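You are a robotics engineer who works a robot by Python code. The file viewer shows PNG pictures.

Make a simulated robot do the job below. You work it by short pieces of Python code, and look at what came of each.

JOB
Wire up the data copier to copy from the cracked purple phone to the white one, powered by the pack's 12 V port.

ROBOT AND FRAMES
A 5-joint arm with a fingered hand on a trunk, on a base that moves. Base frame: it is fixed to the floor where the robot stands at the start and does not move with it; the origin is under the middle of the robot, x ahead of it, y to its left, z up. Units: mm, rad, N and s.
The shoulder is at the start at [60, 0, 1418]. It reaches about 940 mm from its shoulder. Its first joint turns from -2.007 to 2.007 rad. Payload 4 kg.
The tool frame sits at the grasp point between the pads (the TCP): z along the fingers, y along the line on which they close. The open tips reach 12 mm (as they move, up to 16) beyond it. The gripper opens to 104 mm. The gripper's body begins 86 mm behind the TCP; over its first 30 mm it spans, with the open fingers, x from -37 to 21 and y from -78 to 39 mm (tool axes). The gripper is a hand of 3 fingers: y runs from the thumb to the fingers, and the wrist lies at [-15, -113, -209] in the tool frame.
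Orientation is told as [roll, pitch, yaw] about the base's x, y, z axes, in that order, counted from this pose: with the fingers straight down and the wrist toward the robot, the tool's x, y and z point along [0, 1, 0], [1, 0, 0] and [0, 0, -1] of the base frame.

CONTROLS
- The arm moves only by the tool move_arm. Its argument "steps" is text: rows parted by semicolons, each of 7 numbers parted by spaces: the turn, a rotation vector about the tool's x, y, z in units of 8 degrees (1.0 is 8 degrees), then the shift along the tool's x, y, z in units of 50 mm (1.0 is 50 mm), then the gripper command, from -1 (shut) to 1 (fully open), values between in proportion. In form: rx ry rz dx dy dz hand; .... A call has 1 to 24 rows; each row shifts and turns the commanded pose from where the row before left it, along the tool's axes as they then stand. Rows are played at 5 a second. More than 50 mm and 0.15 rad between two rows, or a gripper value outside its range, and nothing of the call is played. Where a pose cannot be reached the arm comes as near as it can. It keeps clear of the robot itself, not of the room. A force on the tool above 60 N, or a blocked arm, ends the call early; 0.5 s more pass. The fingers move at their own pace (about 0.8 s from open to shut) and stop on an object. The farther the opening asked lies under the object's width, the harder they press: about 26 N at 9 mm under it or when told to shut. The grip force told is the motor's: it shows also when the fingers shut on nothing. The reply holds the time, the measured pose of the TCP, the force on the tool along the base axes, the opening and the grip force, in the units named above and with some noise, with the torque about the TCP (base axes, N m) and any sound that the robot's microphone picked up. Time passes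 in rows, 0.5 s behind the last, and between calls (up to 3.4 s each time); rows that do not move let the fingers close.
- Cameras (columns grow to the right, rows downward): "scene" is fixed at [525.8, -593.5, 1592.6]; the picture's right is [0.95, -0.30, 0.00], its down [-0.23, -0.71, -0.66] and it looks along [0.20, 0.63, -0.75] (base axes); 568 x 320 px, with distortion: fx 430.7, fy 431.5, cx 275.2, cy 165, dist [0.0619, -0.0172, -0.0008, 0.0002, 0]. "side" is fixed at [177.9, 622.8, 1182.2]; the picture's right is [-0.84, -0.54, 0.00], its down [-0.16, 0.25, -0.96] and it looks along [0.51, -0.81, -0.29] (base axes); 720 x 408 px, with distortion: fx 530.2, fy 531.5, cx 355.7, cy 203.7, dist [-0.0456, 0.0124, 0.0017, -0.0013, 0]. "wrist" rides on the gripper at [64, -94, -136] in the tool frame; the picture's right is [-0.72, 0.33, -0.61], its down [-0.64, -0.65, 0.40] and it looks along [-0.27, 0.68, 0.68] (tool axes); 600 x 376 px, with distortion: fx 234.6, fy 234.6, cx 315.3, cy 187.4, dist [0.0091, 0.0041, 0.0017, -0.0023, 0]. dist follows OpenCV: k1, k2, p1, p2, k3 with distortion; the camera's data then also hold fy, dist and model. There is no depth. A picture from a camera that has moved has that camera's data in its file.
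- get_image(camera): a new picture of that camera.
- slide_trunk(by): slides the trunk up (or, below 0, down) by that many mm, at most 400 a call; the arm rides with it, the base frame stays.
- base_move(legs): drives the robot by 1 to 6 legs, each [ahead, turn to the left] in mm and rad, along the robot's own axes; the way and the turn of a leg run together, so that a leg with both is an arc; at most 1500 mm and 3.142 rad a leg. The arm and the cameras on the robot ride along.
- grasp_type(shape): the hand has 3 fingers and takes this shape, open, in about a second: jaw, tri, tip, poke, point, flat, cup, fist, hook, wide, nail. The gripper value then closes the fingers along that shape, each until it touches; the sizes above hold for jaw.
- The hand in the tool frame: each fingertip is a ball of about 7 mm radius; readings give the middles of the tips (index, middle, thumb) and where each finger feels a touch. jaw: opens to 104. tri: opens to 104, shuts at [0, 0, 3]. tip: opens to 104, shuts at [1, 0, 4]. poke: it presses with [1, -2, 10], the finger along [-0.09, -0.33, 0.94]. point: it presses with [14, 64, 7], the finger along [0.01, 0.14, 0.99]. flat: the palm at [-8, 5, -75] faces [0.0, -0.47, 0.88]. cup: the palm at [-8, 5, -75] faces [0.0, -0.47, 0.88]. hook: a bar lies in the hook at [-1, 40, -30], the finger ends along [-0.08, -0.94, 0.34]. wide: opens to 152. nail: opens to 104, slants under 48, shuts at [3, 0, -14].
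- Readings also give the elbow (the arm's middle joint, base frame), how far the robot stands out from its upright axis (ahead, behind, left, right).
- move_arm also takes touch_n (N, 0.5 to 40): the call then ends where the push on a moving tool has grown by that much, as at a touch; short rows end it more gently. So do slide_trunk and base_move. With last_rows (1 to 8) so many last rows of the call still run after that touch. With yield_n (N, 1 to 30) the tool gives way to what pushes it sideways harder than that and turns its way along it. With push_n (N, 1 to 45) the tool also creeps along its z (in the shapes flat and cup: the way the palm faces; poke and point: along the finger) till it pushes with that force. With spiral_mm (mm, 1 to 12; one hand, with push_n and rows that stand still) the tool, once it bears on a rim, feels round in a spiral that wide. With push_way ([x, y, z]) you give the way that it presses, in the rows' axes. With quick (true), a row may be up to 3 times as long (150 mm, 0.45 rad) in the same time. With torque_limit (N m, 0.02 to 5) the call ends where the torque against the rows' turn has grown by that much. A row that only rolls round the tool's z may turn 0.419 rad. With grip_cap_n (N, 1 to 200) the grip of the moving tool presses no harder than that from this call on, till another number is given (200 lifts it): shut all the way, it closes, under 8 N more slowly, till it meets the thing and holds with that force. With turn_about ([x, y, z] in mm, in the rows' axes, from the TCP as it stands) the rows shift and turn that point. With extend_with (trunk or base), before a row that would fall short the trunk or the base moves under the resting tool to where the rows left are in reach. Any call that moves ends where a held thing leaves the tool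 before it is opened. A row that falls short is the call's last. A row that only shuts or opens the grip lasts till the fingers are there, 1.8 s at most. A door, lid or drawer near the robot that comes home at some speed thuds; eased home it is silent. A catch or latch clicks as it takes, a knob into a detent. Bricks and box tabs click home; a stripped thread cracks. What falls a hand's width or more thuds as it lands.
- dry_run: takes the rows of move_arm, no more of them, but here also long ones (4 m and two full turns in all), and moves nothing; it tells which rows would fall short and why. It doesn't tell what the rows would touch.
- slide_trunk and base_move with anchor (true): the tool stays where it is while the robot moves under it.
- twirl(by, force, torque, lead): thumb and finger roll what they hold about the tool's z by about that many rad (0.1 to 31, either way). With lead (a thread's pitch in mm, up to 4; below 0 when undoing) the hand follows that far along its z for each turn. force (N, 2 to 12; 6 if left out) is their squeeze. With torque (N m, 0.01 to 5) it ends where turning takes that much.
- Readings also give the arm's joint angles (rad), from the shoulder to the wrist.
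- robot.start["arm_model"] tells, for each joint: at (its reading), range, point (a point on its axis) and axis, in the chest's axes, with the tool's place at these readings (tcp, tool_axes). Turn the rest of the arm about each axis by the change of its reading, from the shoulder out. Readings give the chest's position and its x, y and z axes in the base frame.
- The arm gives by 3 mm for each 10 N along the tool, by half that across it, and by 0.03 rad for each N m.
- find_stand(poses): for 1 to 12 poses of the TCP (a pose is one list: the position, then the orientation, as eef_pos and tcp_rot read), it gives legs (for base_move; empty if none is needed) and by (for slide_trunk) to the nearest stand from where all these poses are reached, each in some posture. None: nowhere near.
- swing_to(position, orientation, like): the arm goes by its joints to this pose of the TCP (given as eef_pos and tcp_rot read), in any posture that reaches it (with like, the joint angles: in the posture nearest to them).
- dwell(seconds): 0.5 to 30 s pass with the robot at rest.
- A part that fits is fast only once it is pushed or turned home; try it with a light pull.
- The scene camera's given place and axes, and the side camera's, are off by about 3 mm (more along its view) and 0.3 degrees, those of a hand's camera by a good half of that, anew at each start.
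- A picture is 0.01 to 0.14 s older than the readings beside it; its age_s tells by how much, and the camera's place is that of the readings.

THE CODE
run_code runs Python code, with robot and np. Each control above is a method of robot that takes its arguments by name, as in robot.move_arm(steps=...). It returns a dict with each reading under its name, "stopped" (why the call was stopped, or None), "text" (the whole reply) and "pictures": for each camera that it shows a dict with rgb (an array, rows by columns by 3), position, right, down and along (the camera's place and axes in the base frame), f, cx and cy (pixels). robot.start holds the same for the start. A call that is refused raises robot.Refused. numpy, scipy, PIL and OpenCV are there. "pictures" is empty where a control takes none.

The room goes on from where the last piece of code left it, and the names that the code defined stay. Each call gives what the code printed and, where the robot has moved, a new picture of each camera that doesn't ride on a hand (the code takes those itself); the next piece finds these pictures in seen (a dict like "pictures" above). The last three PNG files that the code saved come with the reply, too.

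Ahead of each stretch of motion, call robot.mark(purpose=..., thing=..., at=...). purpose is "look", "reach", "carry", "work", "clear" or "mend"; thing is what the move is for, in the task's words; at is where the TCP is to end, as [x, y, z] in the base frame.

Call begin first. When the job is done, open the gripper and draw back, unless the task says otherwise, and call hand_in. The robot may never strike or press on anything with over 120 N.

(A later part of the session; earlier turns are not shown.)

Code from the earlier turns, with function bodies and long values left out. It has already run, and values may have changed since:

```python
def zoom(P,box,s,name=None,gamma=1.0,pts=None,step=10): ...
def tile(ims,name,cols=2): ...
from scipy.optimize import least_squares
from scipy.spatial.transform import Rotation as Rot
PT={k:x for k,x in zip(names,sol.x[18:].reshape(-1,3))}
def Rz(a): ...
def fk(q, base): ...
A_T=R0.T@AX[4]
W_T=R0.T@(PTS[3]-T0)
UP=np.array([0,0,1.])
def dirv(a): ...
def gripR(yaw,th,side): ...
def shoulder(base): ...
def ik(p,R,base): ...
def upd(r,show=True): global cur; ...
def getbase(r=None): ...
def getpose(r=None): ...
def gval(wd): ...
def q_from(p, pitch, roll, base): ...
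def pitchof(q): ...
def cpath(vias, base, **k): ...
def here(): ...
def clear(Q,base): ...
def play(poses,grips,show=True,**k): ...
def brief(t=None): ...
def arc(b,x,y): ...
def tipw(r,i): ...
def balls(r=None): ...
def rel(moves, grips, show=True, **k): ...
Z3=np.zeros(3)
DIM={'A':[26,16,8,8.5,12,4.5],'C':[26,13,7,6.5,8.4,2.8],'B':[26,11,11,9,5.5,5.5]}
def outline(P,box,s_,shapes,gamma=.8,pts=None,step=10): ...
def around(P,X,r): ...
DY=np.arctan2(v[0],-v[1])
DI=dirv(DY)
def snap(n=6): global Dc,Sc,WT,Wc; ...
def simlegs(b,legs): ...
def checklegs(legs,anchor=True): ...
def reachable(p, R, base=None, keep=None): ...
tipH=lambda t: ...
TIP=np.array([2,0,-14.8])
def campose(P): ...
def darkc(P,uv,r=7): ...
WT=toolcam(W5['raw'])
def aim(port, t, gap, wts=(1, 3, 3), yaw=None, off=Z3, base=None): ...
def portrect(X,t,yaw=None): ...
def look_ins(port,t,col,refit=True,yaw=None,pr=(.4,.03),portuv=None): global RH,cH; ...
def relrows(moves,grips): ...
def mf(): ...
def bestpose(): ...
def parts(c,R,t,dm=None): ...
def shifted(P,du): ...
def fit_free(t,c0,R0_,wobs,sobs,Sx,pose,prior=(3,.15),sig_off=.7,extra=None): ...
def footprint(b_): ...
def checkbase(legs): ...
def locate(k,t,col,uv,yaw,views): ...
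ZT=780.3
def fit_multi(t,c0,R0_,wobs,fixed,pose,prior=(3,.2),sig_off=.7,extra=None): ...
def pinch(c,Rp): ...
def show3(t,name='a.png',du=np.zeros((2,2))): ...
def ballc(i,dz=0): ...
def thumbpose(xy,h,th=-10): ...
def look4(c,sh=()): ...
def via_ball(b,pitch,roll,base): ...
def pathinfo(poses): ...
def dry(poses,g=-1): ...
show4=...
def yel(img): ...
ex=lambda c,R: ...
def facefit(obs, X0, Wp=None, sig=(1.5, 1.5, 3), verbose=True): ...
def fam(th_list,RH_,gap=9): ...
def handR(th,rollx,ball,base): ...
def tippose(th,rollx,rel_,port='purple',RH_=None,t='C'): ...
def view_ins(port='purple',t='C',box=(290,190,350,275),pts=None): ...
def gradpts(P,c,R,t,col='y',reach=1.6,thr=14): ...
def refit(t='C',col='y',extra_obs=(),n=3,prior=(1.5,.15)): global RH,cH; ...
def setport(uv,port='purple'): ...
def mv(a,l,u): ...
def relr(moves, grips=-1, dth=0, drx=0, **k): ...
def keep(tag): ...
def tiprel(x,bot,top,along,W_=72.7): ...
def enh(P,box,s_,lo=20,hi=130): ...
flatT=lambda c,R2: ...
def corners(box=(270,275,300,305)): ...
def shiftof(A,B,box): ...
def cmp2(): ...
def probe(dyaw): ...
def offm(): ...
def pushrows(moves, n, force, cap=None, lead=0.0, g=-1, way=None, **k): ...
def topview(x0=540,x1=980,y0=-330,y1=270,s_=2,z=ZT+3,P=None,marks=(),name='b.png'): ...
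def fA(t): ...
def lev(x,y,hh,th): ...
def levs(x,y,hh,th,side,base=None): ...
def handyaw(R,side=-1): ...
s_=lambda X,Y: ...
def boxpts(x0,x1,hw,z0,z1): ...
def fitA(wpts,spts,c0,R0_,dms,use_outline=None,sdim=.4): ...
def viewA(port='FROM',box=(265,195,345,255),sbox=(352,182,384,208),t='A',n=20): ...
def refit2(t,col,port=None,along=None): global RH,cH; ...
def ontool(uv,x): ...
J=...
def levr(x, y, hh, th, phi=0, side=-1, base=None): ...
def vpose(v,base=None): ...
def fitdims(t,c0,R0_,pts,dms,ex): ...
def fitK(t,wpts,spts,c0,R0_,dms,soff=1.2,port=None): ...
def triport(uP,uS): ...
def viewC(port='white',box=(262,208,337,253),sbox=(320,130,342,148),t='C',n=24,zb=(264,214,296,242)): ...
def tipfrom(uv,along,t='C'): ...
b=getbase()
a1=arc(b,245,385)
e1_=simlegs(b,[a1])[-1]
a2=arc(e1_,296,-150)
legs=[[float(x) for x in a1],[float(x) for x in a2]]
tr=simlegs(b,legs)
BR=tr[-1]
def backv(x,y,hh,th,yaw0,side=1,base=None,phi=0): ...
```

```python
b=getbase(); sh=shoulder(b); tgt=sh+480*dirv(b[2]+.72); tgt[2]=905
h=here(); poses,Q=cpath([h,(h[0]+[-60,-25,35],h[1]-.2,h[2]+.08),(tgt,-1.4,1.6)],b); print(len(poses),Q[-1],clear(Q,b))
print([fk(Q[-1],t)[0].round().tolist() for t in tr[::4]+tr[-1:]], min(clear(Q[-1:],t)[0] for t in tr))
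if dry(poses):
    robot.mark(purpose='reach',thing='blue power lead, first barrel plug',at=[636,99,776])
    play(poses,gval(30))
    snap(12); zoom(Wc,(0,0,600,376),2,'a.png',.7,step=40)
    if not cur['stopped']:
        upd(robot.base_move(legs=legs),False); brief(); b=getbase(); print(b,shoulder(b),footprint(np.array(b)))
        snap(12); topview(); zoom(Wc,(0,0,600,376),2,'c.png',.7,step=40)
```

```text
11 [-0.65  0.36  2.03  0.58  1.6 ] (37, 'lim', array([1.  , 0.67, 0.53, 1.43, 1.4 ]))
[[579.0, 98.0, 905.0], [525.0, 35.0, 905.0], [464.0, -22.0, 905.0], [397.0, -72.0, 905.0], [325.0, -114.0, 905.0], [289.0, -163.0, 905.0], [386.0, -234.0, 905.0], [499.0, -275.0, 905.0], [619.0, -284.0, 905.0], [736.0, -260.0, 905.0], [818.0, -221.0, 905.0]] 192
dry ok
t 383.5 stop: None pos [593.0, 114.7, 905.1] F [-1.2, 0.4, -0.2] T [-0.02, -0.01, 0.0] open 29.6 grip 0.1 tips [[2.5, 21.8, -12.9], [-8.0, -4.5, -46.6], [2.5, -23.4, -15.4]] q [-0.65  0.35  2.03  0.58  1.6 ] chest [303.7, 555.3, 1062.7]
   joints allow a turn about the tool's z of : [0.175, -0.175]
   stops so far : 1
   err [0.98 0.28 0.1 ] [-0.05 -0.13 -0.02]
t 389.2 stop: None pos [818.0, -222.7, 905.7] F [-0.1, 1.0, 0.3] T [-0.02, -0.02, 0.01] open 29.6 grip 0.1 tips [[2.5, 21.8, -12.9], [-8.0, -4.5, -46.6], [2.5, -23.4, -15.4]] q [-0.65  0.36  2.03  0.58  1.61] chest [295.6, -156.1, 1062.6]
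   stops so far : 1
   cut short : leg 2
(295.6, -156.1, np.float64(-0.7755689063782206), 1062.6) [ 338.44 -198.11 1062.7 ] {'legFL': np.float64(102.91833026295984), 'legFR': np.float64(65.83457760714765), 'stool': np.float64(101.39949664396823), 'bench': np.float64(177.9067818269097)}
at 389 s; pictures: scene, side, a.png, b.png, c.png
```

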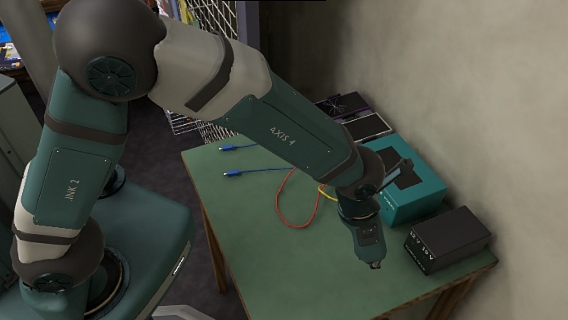

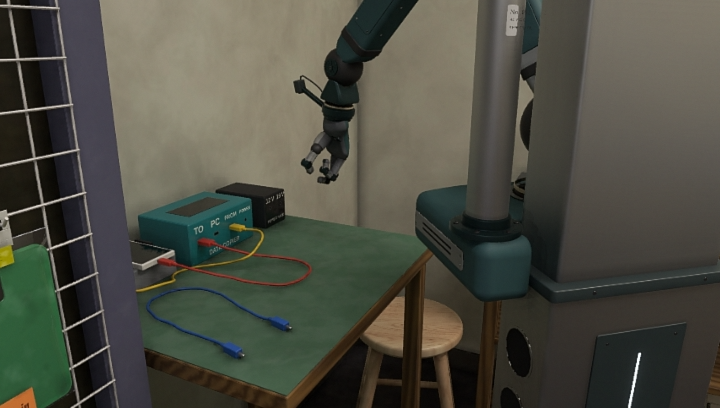

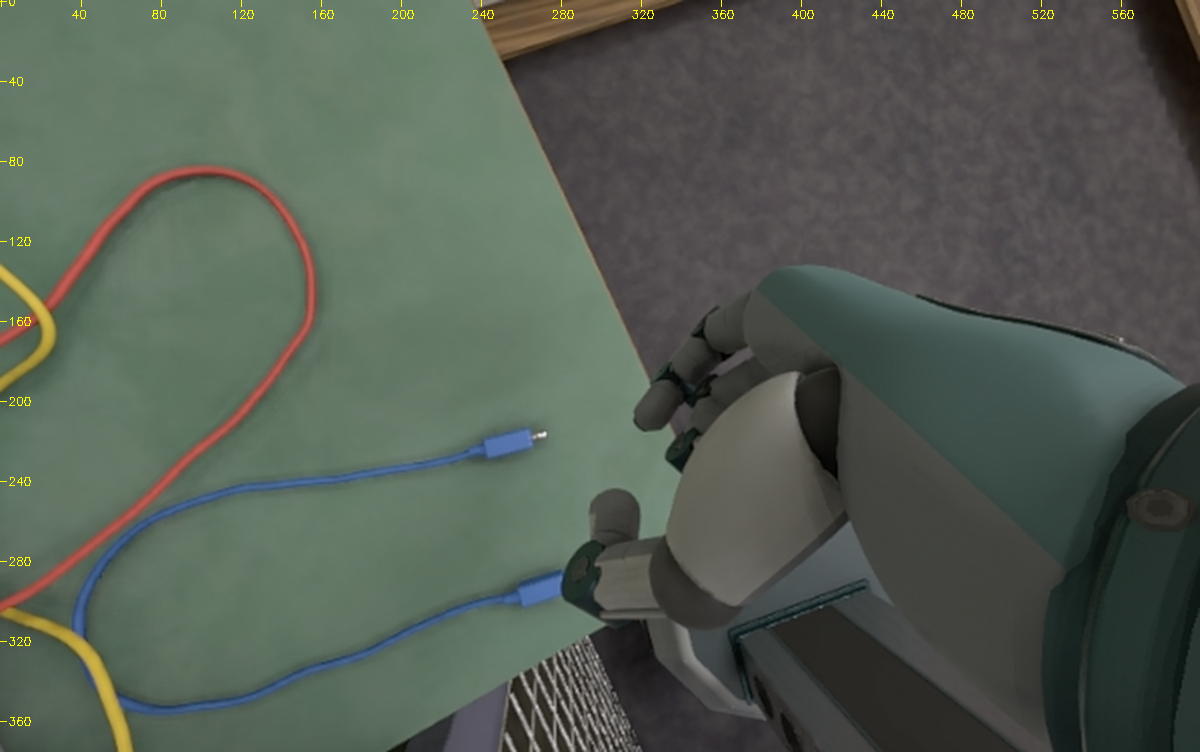

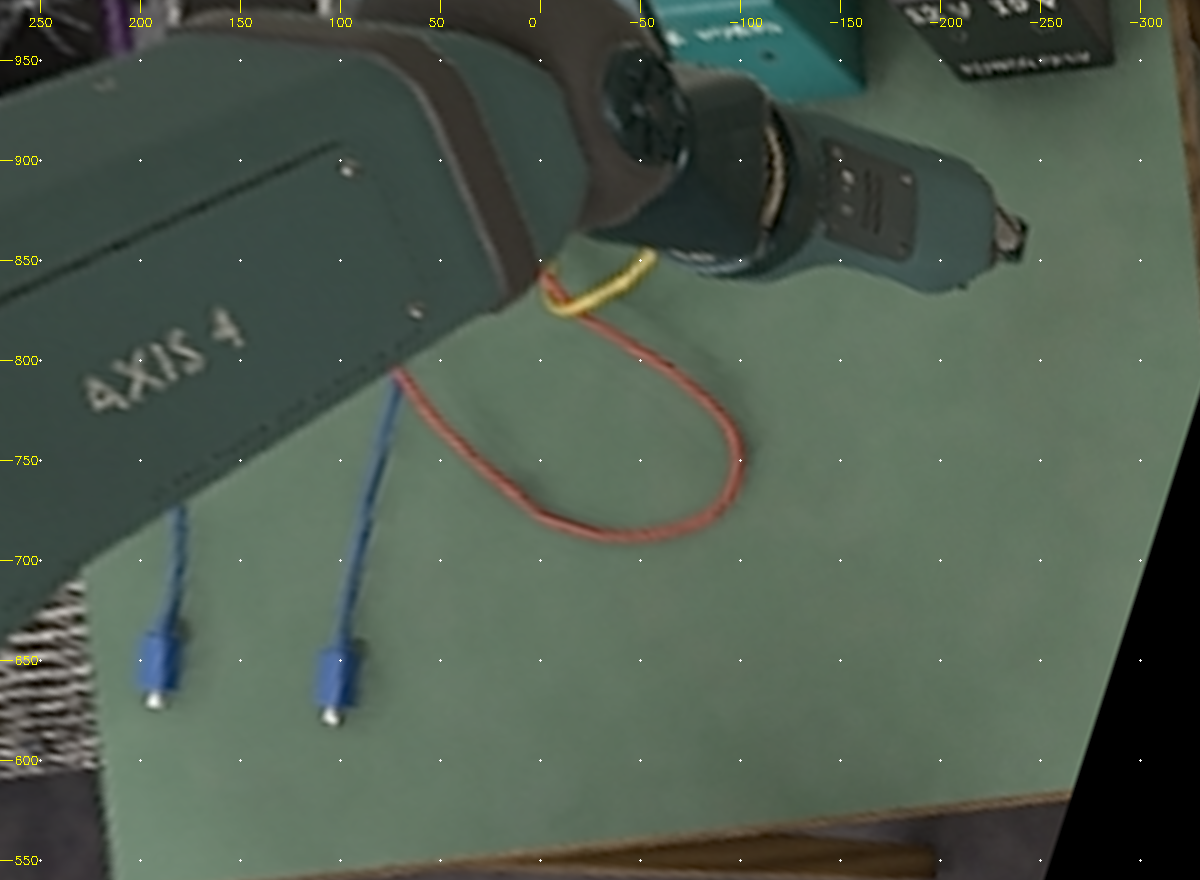

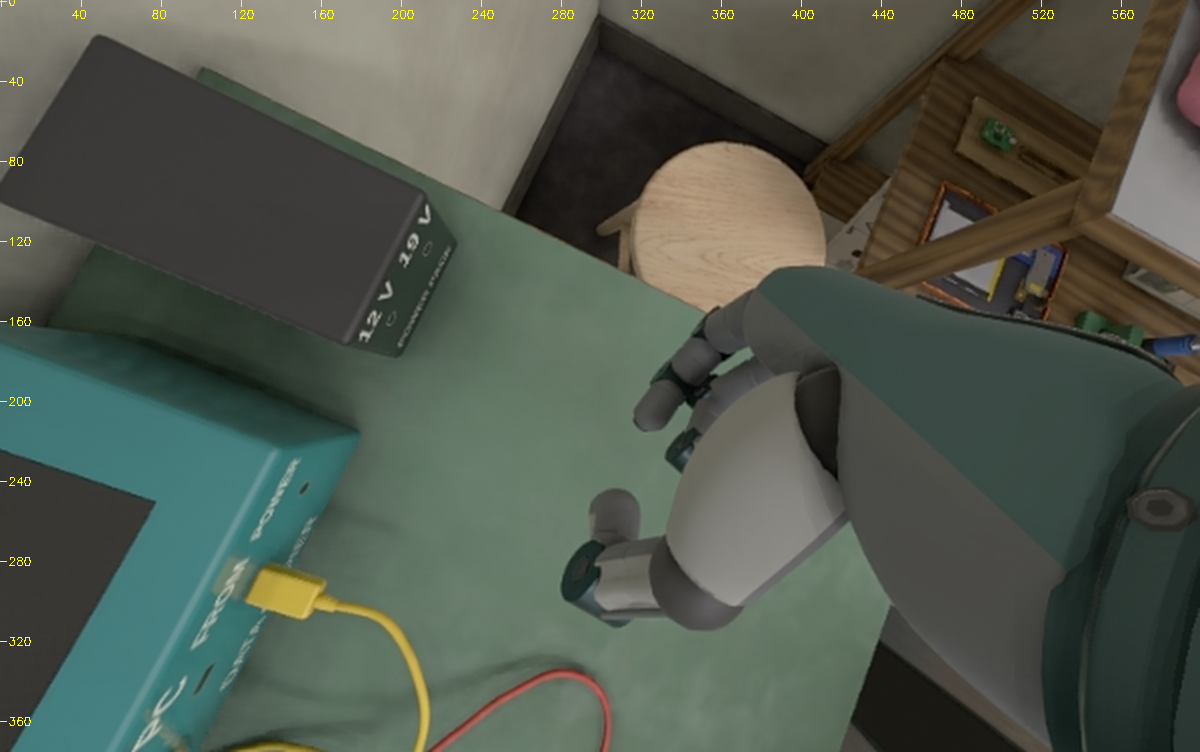

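```python
Wport=Wc
cB,yawB=locate('b2','B','b',(233.5,172),177,[Sc,Dc]); Rb=Rz(yawB)
base=getbase(); bt=cB+Rb@[-5,0,0]
v1=backv(bt[0],bt[1],8.7+16,38,170,phi=1.5); q1_=q_from(*v1,base); print(v1,q1_,handyaw(fk(q1_,base)[1],1))
h=here()
poses,Q=cpath([h,via_ball([720,-60,ZT+105],-1.75,1.9,base),via_ball([655,70,ZT+60],-2.3,2.18,base),v1],base,vmax=40)
print(len(poses),clear(Q,base)); 
for p,R in poses: print((p+R@TIP).round(),'cam',(p+R@[64,-94,-136]).round(),'wrist',(p+R@W_T).round())
dry(poses+[(poses[-1][0]-[0,0,18],poses[-1][1])])
```

```text
fit [-1.42  2.57  0.18] [-0.   -0.01 -4.62] sd [0.36 0.29 0.13] [0.17 0.17 1.78] rms 0.75
fit [ 0.16 -0.2   0.03] [ 0.01 -0.01  3.24] sd [0.36 0.28 0.13] [0.17 0.17 1.93] rms 0.84
fit [-0.14  0.26 -0.06] [-0.02  0.02 -4.64] sd [0.42 0.29 0.13] [0.17 0.17 1.7 ] rms 0.8
b2 [641.38  98.23 785.95] 170.9850211832022 [16, 29]
(array([635.72,  98.85, 794.57]), np.float64(-2.4812317613416774), np.float64(2.2481008085972602)) [-1.52  1.06  1.33  1.67  2.25] 171.0041960288718
12 (8, 'lim', array([0.44, 0.64, 0.45, 0.34, 0.75]))
[ 805. -212.  915.] cam [ 843. -217. 1076.] wrist [ 751. -232. 1133.]
[ 785. -178.  910.] cam [ 832. -184. 1069.] wrist [ 744. -202. 1130.]
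[ 766. -145.  904.] cam [ 823. -150. 1059.] wrist [ 739. -170. 1127.]
[ 748. -111.  897.] cam [ 816. -113. 1048.] wrist [ 738. -135. 1122.]
[729. -78. 890.] cam [ 810.  -74. 1034.] wrist [ 739.  -96. 1114.]
[711. -44. 881.] cam [ 805.  -31. 1017.] wrist [ 742.  -52. 1105.]
[693. -10. 873.] cam [800.  14. 997.] wrist [ 748.   -3. 1092.]
[678.  20. 864.] cam [795.  57. 975.] wrist [ 753.   47. 1075.]
[665.  47. 853.] cam [790.  97. 949.] wrist [ 758.   95. 1053.]
[655.  71. 840.] cam [786. 132. 919.] wrist [ 762.  141. 1026.]
[648.  90. 816.] cam [784. 162. 878.] wrist [767. 182. 985.]
[646.  97. 805.] cam [783. 172. 860.] wrist [770. 197. 966.]
dry ok
at 389 s; pictures: scene, side, a.png
```

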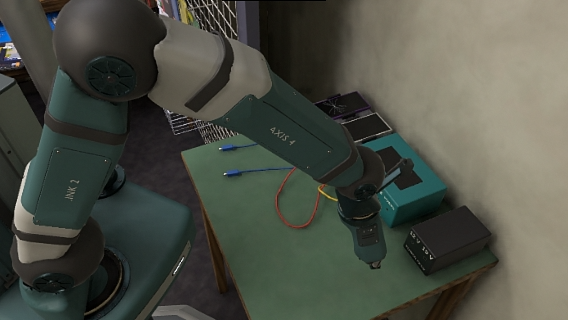

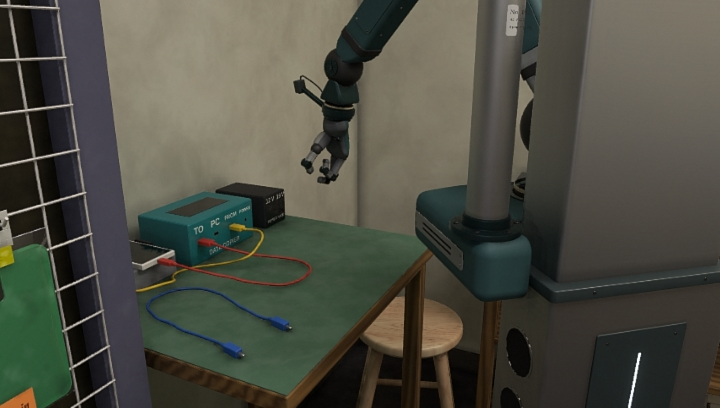

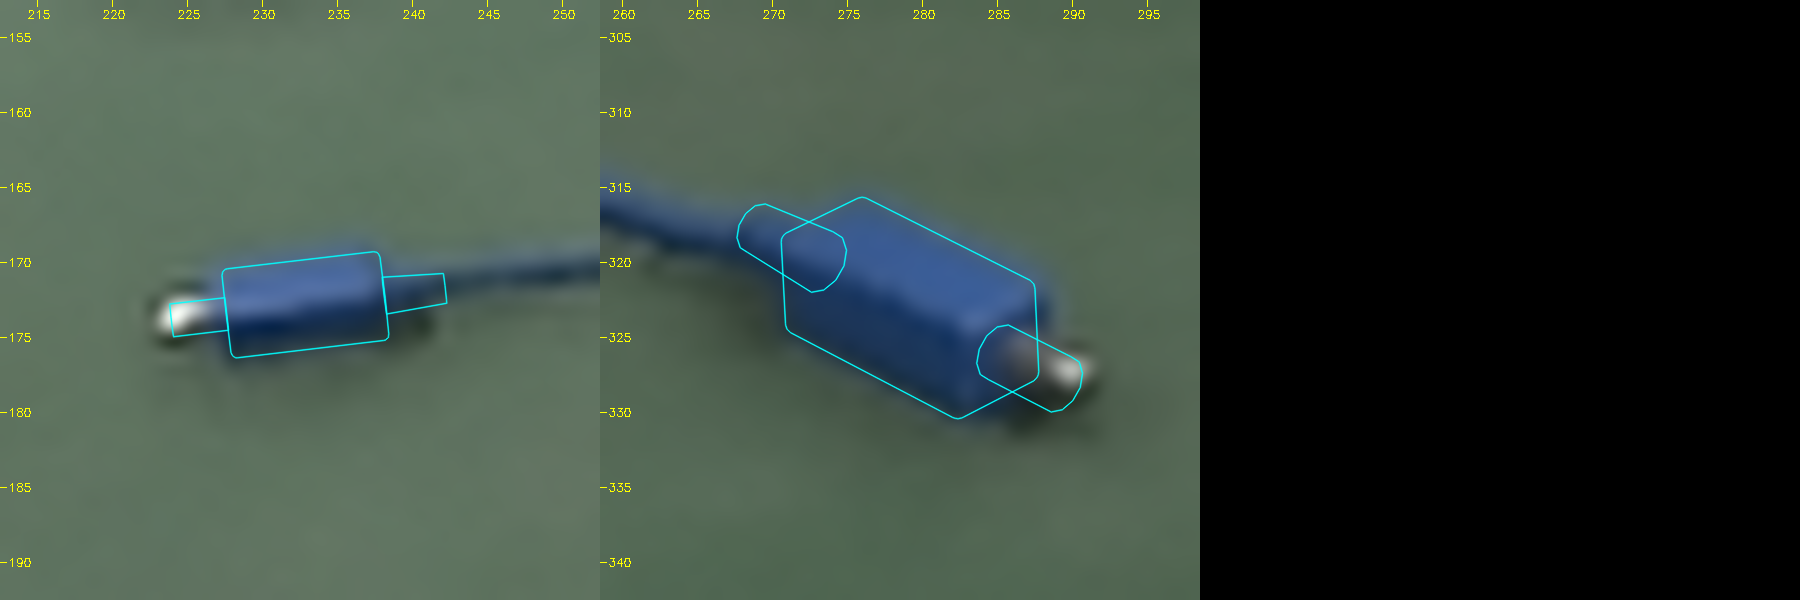

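```python
yawB=np.radians(174); Rb=Rz(yawB); bt=cB+Rb@[-5.5,0,0]
v1=backv(bt[0],bt[1],8.7+14,36.5,170,phi=1.0)
poses,Q=cpath([here(),via_ball([720,-60,ZT+105],-1.75,1.9,base),via_ball([655,70,ZT+58],-2.3,2.18,base),v1],base,vmax=36)
play(poses+[poses[-1]],gval(27))
snap(12); cB,yawB=locate('b2','B','b',(233.5,172),174,[Wc]); Rb=Rz(yawB)
print(balls(),Rb.T@(tipw(cur,2)-cB),Rb.T@(tipw(cur,0)-cB)); look4(cB,parts(cB,Rb,'B'))
```

```text
t 392.5 stop: None pos [637.2, 100.6, 791.0] F [0.3, -0.7, 0.0] T [-0.01, 0.05, 0.03] open 27.6 grip 0.1 tips [[1.1, 21.3, -14.0], [-8.8, -4.2, -46.5], [1.9, -20.8, -14.6]] q [-1.52  1.04  1.34  1.64  2.27] chest [295.6, -156.0, 1062.6]
   joints allow a turn about the tool's z of : [0.0, 0.0]
   stops so far : 1
   err [ 0.64  1.38 -1.29] [ 0.09  0.04 -0.03]
fit [-2.57  2.17  0.11] [-0.07 -0.07  6.81] sd [0.34 0.17 0.14] [0.17 0.17 0.76] rms 1.69
fit [-0.85  0.04 -0.11] [ 0.07  0.16 -2.59] sd [0.35 0.17 0.14] [0.17 0.17 0.65] rms 1.72
fit [-0.28  0.01  0.03] [-0.05 -0.03  1.47] sd [0.35 0.17 0.14] [0.17 0.17 0.64] rms 1.66
b2 [639.09  97.83 785.82] 179.69166900220938 [50]
[646.77  98.88 801.6 ] [-11.6  -21.78  15.44] [-3.75 19.59 16.11]
at 393 s; pictures: scene, side, a.png
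```

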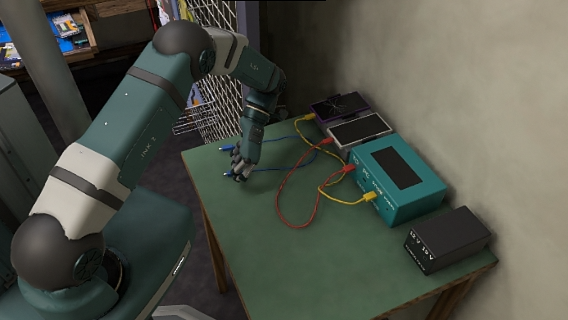

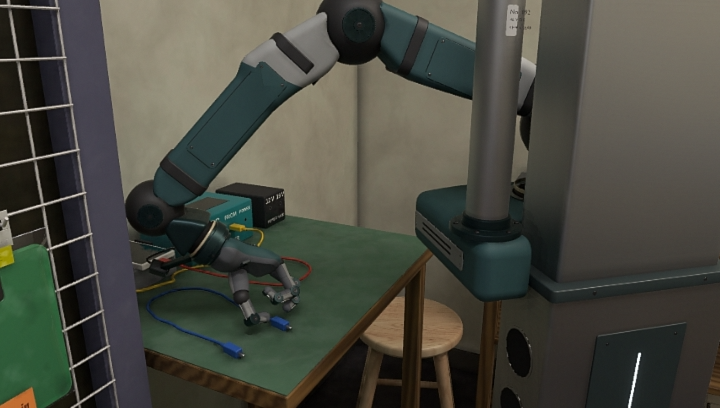

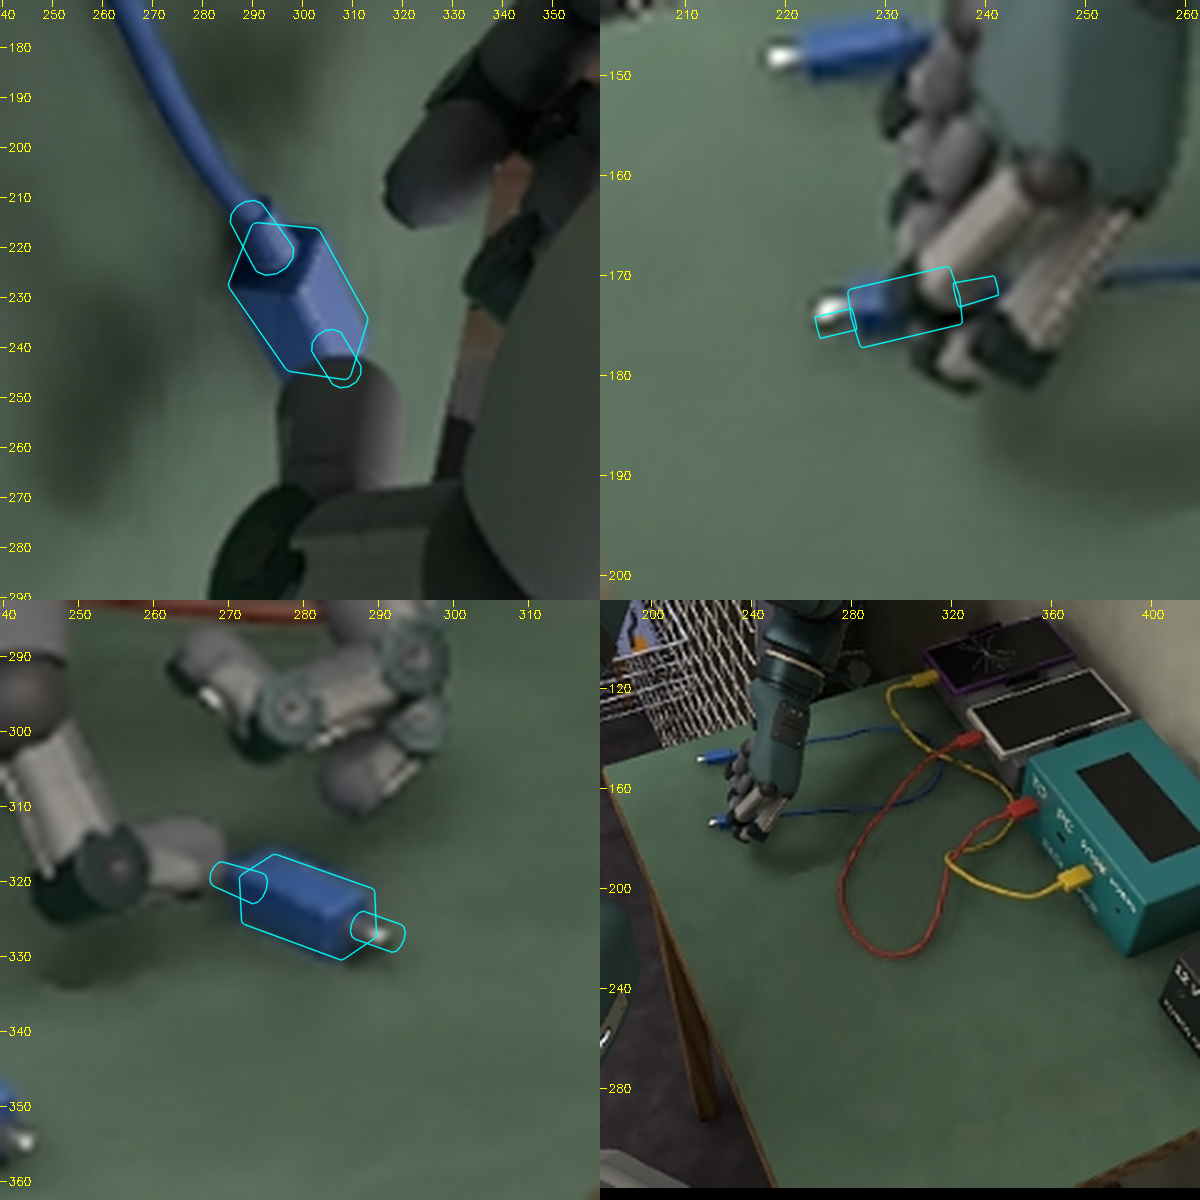

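```python
cB=np.array([641.2,98.2,785.8]); Rb=Rz(np.radians(174.5)); e_=Rb.T@(balls()-cB); print(e_)
dxy=Rb@[-5.8-e_[0],.5-e_[1],0]; dz_=balls()[2]-(ZT+8.4)-2.0
rel([dxy*.7+[0,0,-dz_*.6],dxy*.3+[0,0,-dz_*.4]],gval(27),show=False)
rel([Z3]*4,gval(27),push_n=2.5,push_way=-UP)
print([tipw(cur,i).round(1) for i in range(3)],Rb.T@(balls()-cB))
if cur.get('touch') or cur['contact_force'][2]>1.2:
    rel([Z3]*7,-1,push_n=2,push_way=-UP,grip_cap_n=8)
    snap(12); print([tipw(cur,i).round(1) for i in range(3)])
    p,R=getpose(); ft=np.array(cur['fingertips']); mid=(ft[0]+ft[2])/2
    Rw=Rz(np.radians(170)); cw=p+R@mid+Rw@[5.5,0,-2.]; cH=R.T@(cw-p); RH=R.T@Rw
    show4('B')
```

```text
[-5.48 -1.21 15.8 ]
t 394.5 stop: None pos [637.3, 97.6, 778.4] F [0.3, 0.1, 0.3] T [0.0, 0.01, -0.05] open 27.6 grip 0.0 tips [[1.1, 21.3, -14.0], [-8.8, -4.2, -46.5], [1.9, -20.8, -14.6]] q [-1.51  1.07  1.34  1.62  2.27] chest [295.6, -156.0, 1062.6]
   mean force : [0.02, 0.05, -0.24]
   joints allow a turn about the tool's z of : [0.0, 0.0]
   stops so far : 1
[array([642.8,  75.2, 789.3]), array([658.4,  98.9, 820.9]), array([650.9, 116.5, 788.7])] [-5.86  1.79  3.2 ]
at 395 s; pictures: scene, side
```

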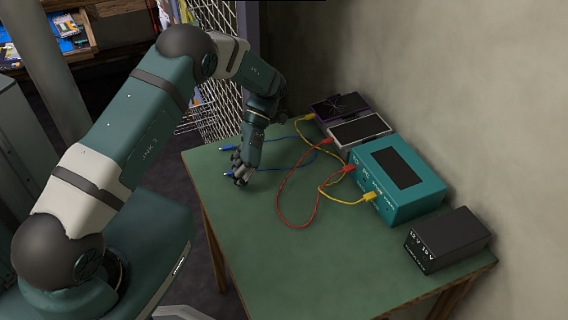

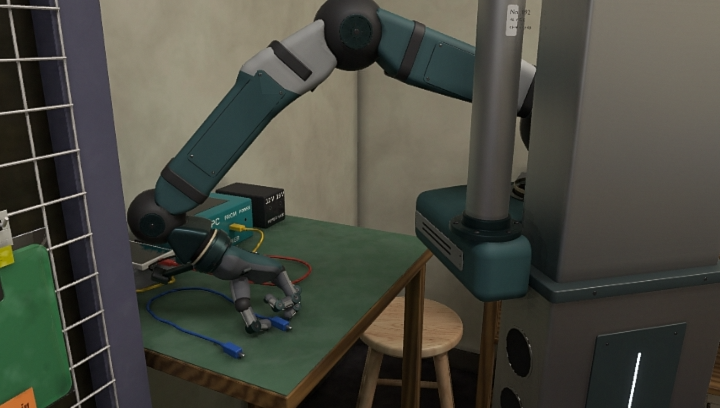

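```python
rel([Z3]*8,[gval(27)]+[-1]*7,push_n=2.5,push_way=-UP,grip_cap_n=8)
snap(12); print([tipw(cur,i).round(1) for i in range(3)])
p,R=getpose(); ft=np.array(cur['fingertips']); mid=(ft[0]+ft[2])/2
Rw=Rz(np.radians(170)); cw=p+R@mid+Rw@[5.5,0,-2.]; cH=R.T@(cw-p); RH=R.T@Rw
show4('B')
```

```text
t 398.0 stop: None pos [636.3, 98.6, 779.6] F [-0.9, -0.9, 2.2] T [0.01, -0.01, -0.01] open 8.3 grip 5.4 tips [[3.5, 6.8, -14.2], [-8.0, -3.1, -56.8], [2.4, -16.4, -15.0]] q [-1.52  1.07  1.34  1.62  2.27] chest [295.4, -156.1, 1062.6]
   mean force : [0.02, -0.11, 2.72]
   touch : [[3.6, 2.4, -11.1], None, [2.3, -10.9, -14.2]]
   joints allow a turn about the tool's z of : [0.0, 0.0]
   stops so far : 1
[array([646.2,  90.1, 789.1]), array([663.8,  97.9, 830. ]), array([649.8, 113.1, 790. ])]
at 398 s; pictures: scene, side, a.png
```

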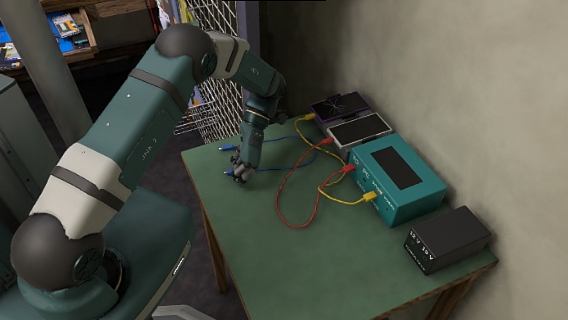

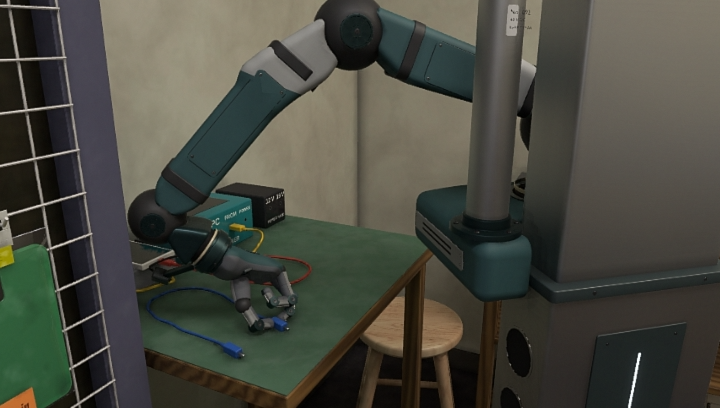

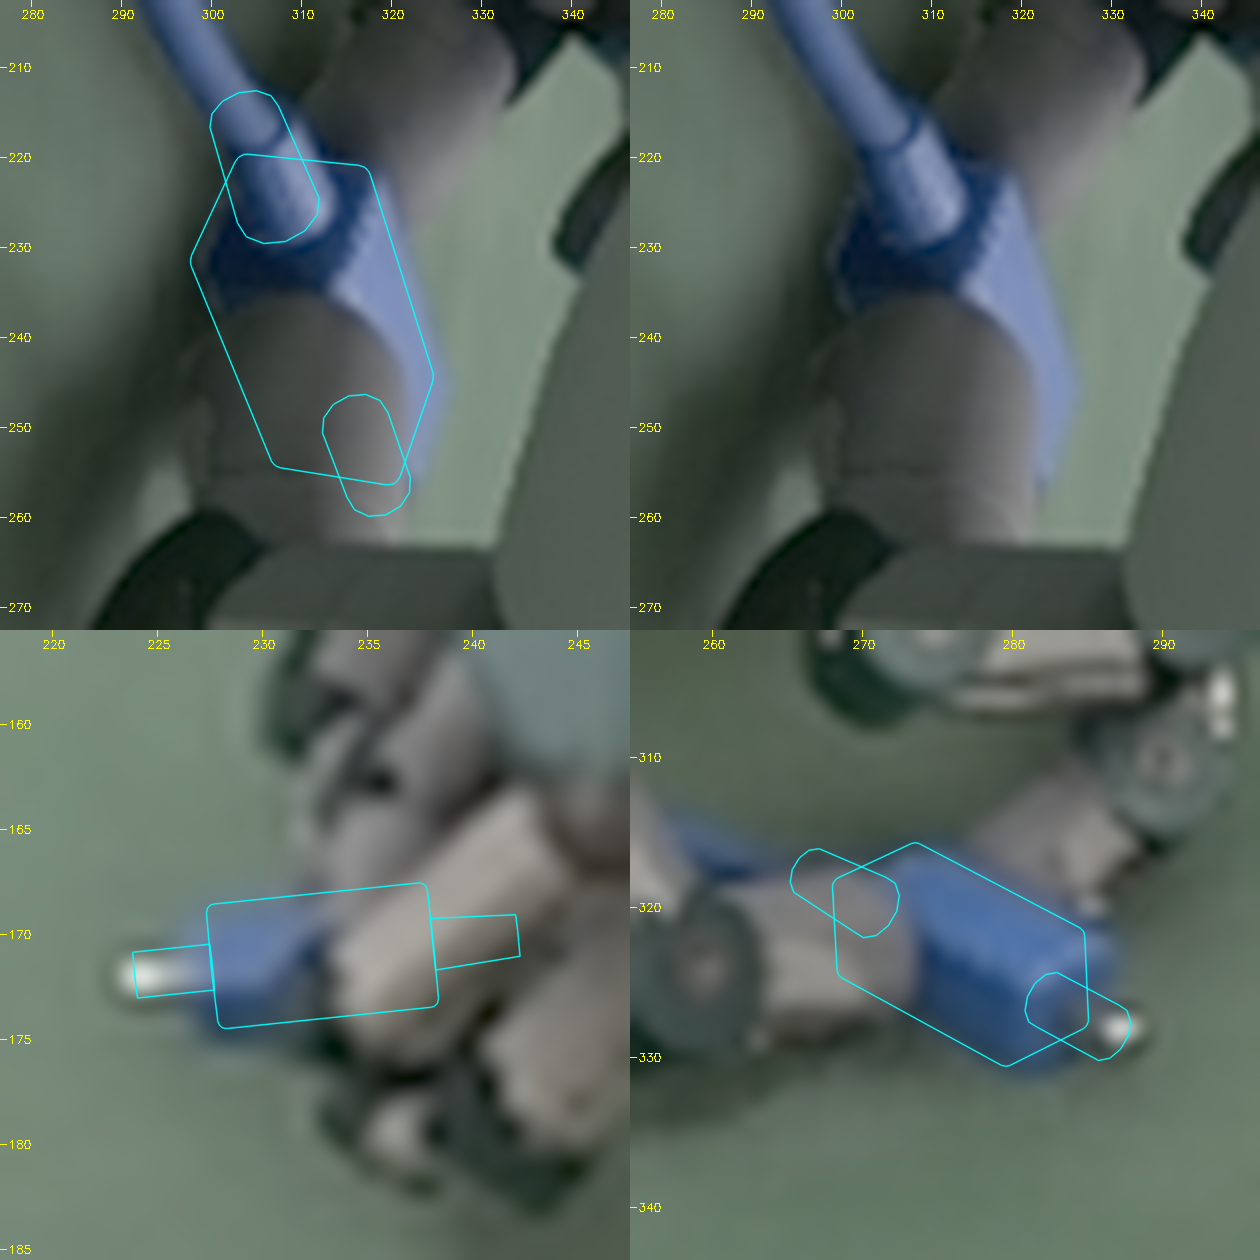

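```python
DIM['B']=[28.5,11,11,9,5.5,5.5]; cH=cH+RH@[1.2,0,0]
base=getbase(); p,R=getpose(); b0=p+R@TIP; h=here()
vias=[h,via_ball([b0[0]-8,b0[1]-1,ZT+28],h[1]+.03,h[2]-.02,base),via_ball([600,72,ZT+85],-2.08,1.75,base),via_ball([598,-40,ZT+130],-1.75,.8,base),via_ball([625,-165,ZT+130],-1.6,-.1,base)]
poses,Q=cpath(vias,base,vmax=24,wmax=.14); print(len(poses),clear(Q,base)); pathinfo(poses); ok=dry(poses)
```

```text
18 (13, 'lim', array([0.42, 0.43, 0.18, 0.41, 0.74]))
[641.  96. 803.] [171.   0.  -1.] low 13 cam 85
[629.  93. 823.] [174.   1.  -6.] low 30 cam 113
[618.  89. 838.] [178.   1. -12.] low 39 cam 137
[609.  84. 849.] [-177.    1.  -18.] low 46 cam 157
[603.  78. 858.] [-172.    2.  -24.] low 51 cam 175
[600.  70. 867.] [-166.    4.  -29.] low 57 cam 192
[599.  58. 877.] [-161.    5.  -34.] low 63 cam 210
[599.  41. 887.] [-156.    8.  -39.] low 71 cam 228
[599.  20. 897.] [-150.   11.  -42.] low 78 cam 245
[598.  -1. 904.] [-145.   14.  -45.] low 85 cam 259
[598. -24. 909.] [-140.   16.  -47.] low 89 cam 269
[598. -46. 910.] [-134.   19.  -48.] low 90 cam 274
[600. -69. 911.] [-128.   22.  -49.] low 91 cam 278
[604. -91. 911.] [-123.   24.  -48.] low 92 cam 281
[ 609. -113.  911.] [-118.   26.  -48.] low 93 cam 283
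[ 615. -135.  911.] [-112.   27.  -47.] low 93 cam 283
[ 622. -156.  910.] [-107.   27.  -46.] low 93 cam 284
[ 625. -165.  910.] [-105.   28.  -46.] low 93 cam 284
dry ok
at 398 s; pictures: scene, side
```

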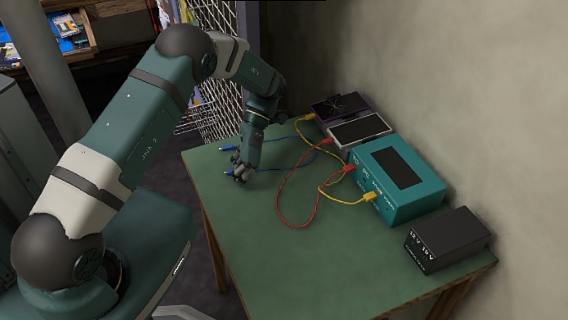

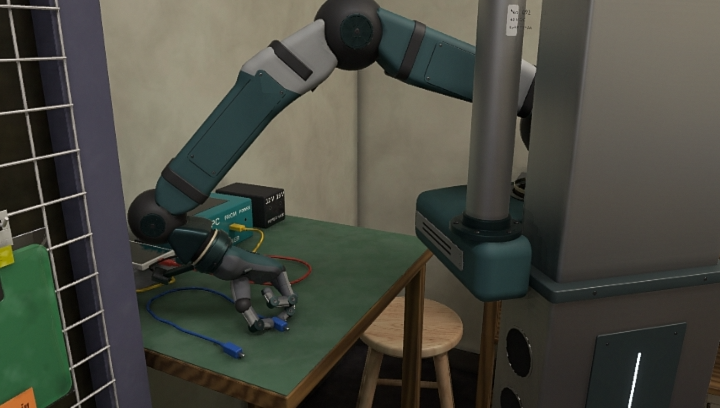

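```python
robot.mark(purpose='carry',thing='blue power lead, first barrel plug',at=(PT['12V']-12*DI-[0,0,8]).round().tolist())
play(poses+[poses[-1]],-1,grip_cap_n=12)
snap(10); show4('B'); topview()
```

```text
t 402.7 stop: None pos [618.8, -169.2, 897.8] F [-0.1, 0.2, 0.1] T [0.0, -0.01, 0.0] open 7.1 grip 5.3 tips [[4.4, 5.3, -14.0], [-8.9, -1.5, -58.1], [2.1, -15.7, -15.0]] q [-0.84  0.14  2.36  0.67 -0.11] chest [295.5, -156.2, 1062.6]
   touch : [[2.1, 1.1, -12.6], None, [2.1, -11.7, -13.8]]
   joints allow a turn about the tool's z of : [0.0, 0.0]
   stops so far : 1
   err [ 2.6  -0.74 -0.94] [0.   0.07 0.42]
at 403 s; pictures: scene, side, a.png, b.png
```

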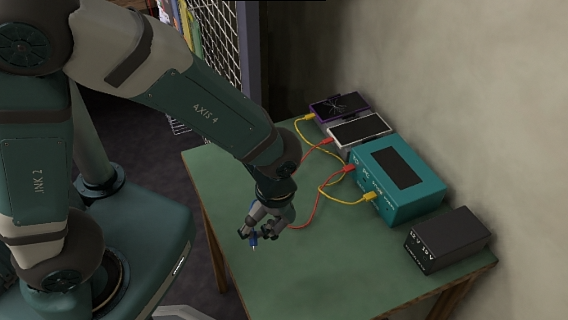

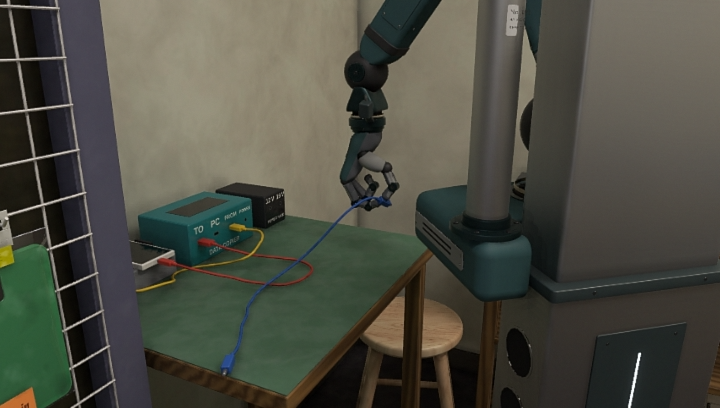

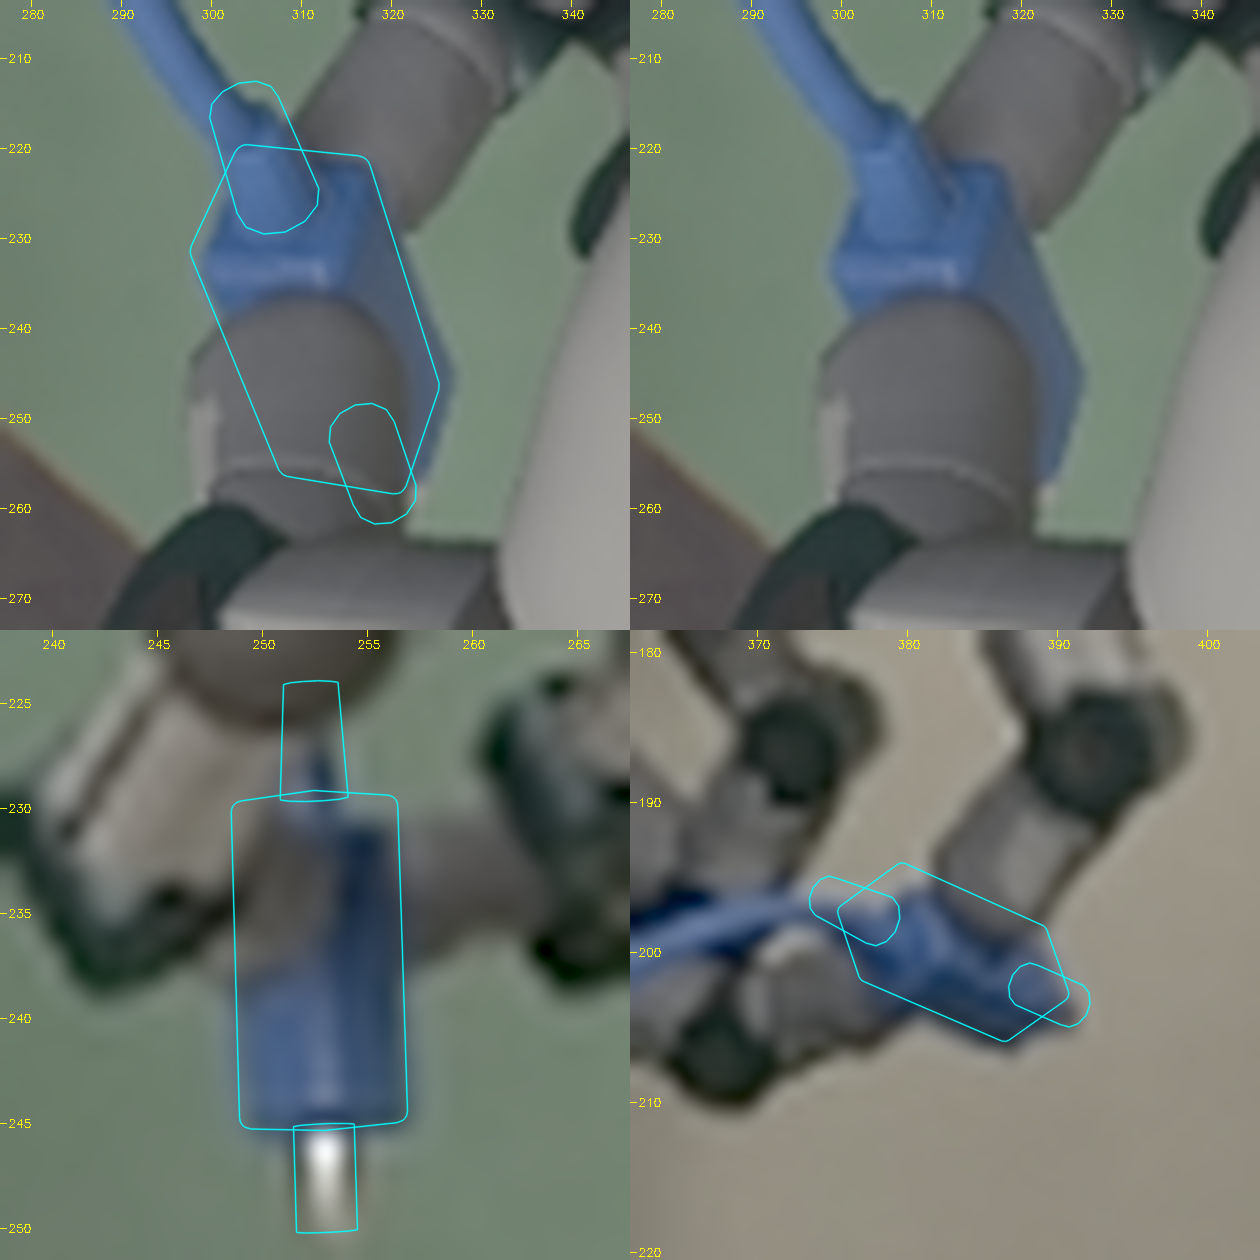

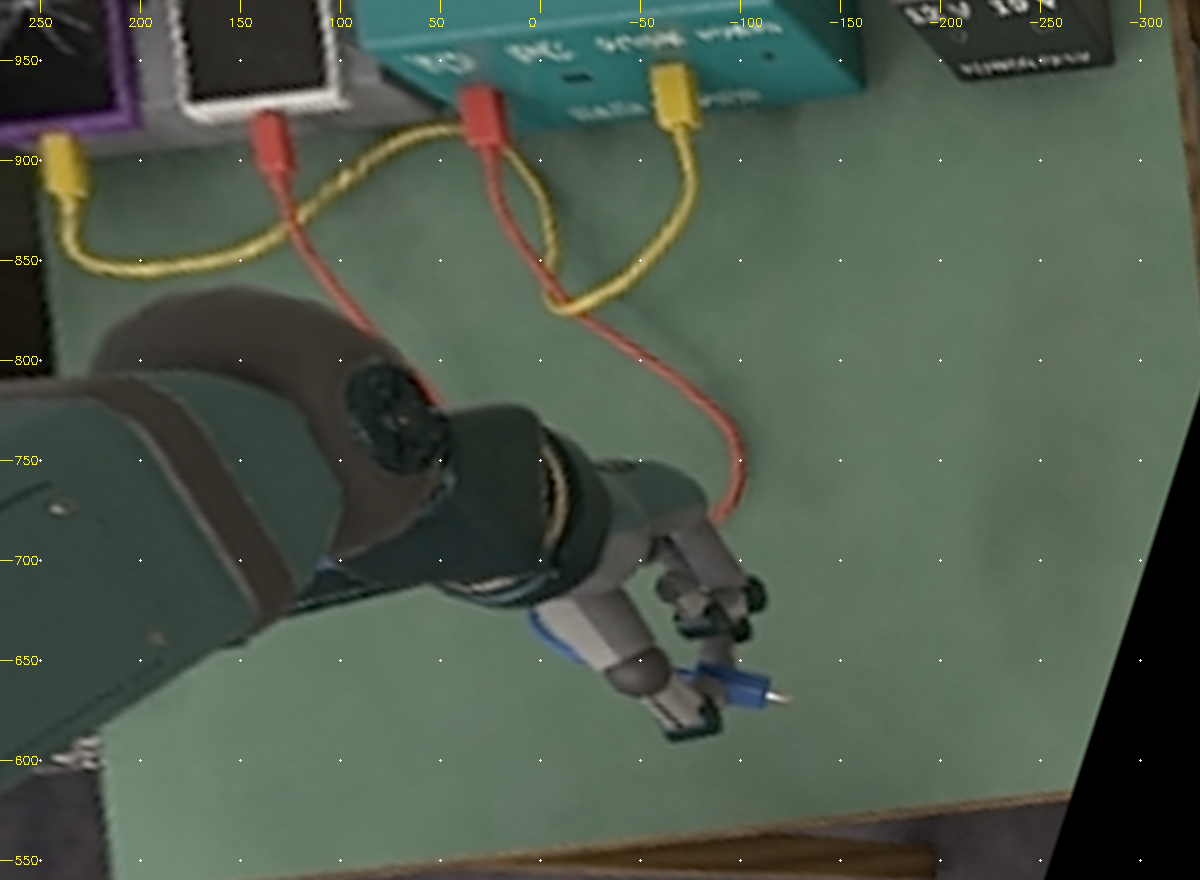

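```python
def aimB(port,gap,roll0,off=Z3,tilt=(0,0),base=None):
    # barrel plug: on the port's axis, rolled as the five joints need
    base=base or getbase(); Rp=Rz(DY)@Rot.from_euler('zy',tilt,degrees=True).as_matrix(); X=PT[port]+off-gap*DI; tp=tipH('B')
    def pose(a): R=Rp@Rot.from_euler('x',a).as_matrix()@RH.T; return X-R@tp,R
    def f(x):
        p,R=pose(x[0]); v=p+R@W_T-shoulder(base); n=np.cross(UP,v); return [(R@A_T)@n/np.linalg.norm(n)]
    a=least_squares(f,[np.radians(roll0)]).x[0]; return (*pose(a),np.degrees(a))
base=getbase(); pa_,Ra_,rl=aimB('12V',18,-50); qa,_=ik(pa_,Ra_,base); print(rl,qa,pitchof(qa))
for k in('iPIP','iDIP','mPIP','tIP'): print(k,(Rz(DY).T@(pa_+Ra_@J[k]-PT['12V'])).round())
print('cam',(Rz(DY).T@(pa_+Ra_@[64,-94,-136]-PT['12V'])).round())
ba=pa_+Ra_@TIP
vias=[here(),via_ball([705,-232,ZT+125],-1.45,-.85,base),via_ball([815,-248,ZT+80],-1.2,-1.45,base),(pa_,pitchof(qa),qa[4])]
poses,Q=cpath(vias,base,vmax=24,wmax=.14); print(len(poses)); pathinfo(poses)
if dry(poses):
    play(poses+[poses[-1]]*2,-1)
    snap(20); p,R=getpose(); pa=[X@R.T+p for X in parts(cH,RH,'B')]; c=PT['12V']-18*DI
    tile([outline(WT,(275,200,365,290),7,list(parts(cH,RH,'B'))+[(portrect(PT['12V'],'B')-p)@R],gamma=.6,step=10),outline(Sc,around(Sc,c,21),15,pa+[portrect(PT['12V'],'B')],gamma=.6,step=5),outline(Dc,around(Dc,c,21),15,pa+[portrect(PT['12V'],'B')],gamma=.6,step=5),zoom(WT,(200,140,420,360),2.8,gamma=.6,step=20)],'a.png',2); topview()
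```

```text
-47.53807218506469 [-0.78  0.66  1.95  0.03 -2.12] -1.0763475124990731
iPIP [-58.  39. -25.]
iDIP [-48.  17. -19.]
mPIP [-45.  39. -10.]
tIP [-47. -20.  28.]
cam [-169.  -15.  109.]
17
[ 635. -176.  909.] [-101.   28.  -45.] low 93 cam 283
[ 649. -193.  909.] [-94.  28. -44.] low 93 cam 282
[ 664. -209.  908.] [-86.  28. -42.] low 94 cam 280
[ 681. -221.  907.] [-77.  27. -40.] low 93 cam 277
[ 698. -230.  906.] [-69.  26. -38.] low 93 cam 273
[ 717. -235.  903.] [-61.  24. -36.] low 90 cam 267
[ 737. -239.  897.] [-54.  21. -34.] low 85 cam 256
[ 757. -243.  888.] [-48.  19. -33.] low 76 cam 243
[ 776. -245.  879.] [-43.  16. -32.] low 67 cam 229
[ 796. -247.  869.] [-37.  13. -32.] low 57 cam 214
[ 815. -248.  860.] [-30.  10. -33.] low 47 cam 200
[ 832. -247.  852.] [-24.   7. -35.] low 38 cam 189
[ 848. -245.  845.] [-17.   4. -37.] low 29 cam 179
[ 862. -241.  838.] [-10.   3. -40.] low 21 cam 170
[ 875. -236.  832.] [ -3.   1. -43.] low 12 cam 162
[ 888. -231.  825.] [  4.   0. -46.] low 4 cam 155
[ 893. -229.  823.] [  6.  -0. -48.] low 1 cam 153
dry ok
t 406.7 stop: None pos [904.4, -237.1, 814.9] F [-0.4, -0.2, 0.0] T [0.03, 0.01, -0.02] open 7.2 grip 5.5 tips [[4.4, 5.3, -14.0], [-9.8, -2.4, -58.9], [2.1, -15.7, -15.0]] q [-0.78  0.66  1.95  0.04 -2.11] chest [295.7, -156.1, 1062.6]
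   mean force : [0.31, 0.36, -0.17]
   touch : [[3.2, 1.8, -13.0], None, [1.7, -10.1, -13.5]]
   joints allow a turn about the tool's z of : [0.0, 0.0]
   stops so far : 1
   err [ 0.34 -1.91 -0.45] [ 0.09  0.03 -0.28]
at 407 s; pictures: scene, side, a.png, b.png
```

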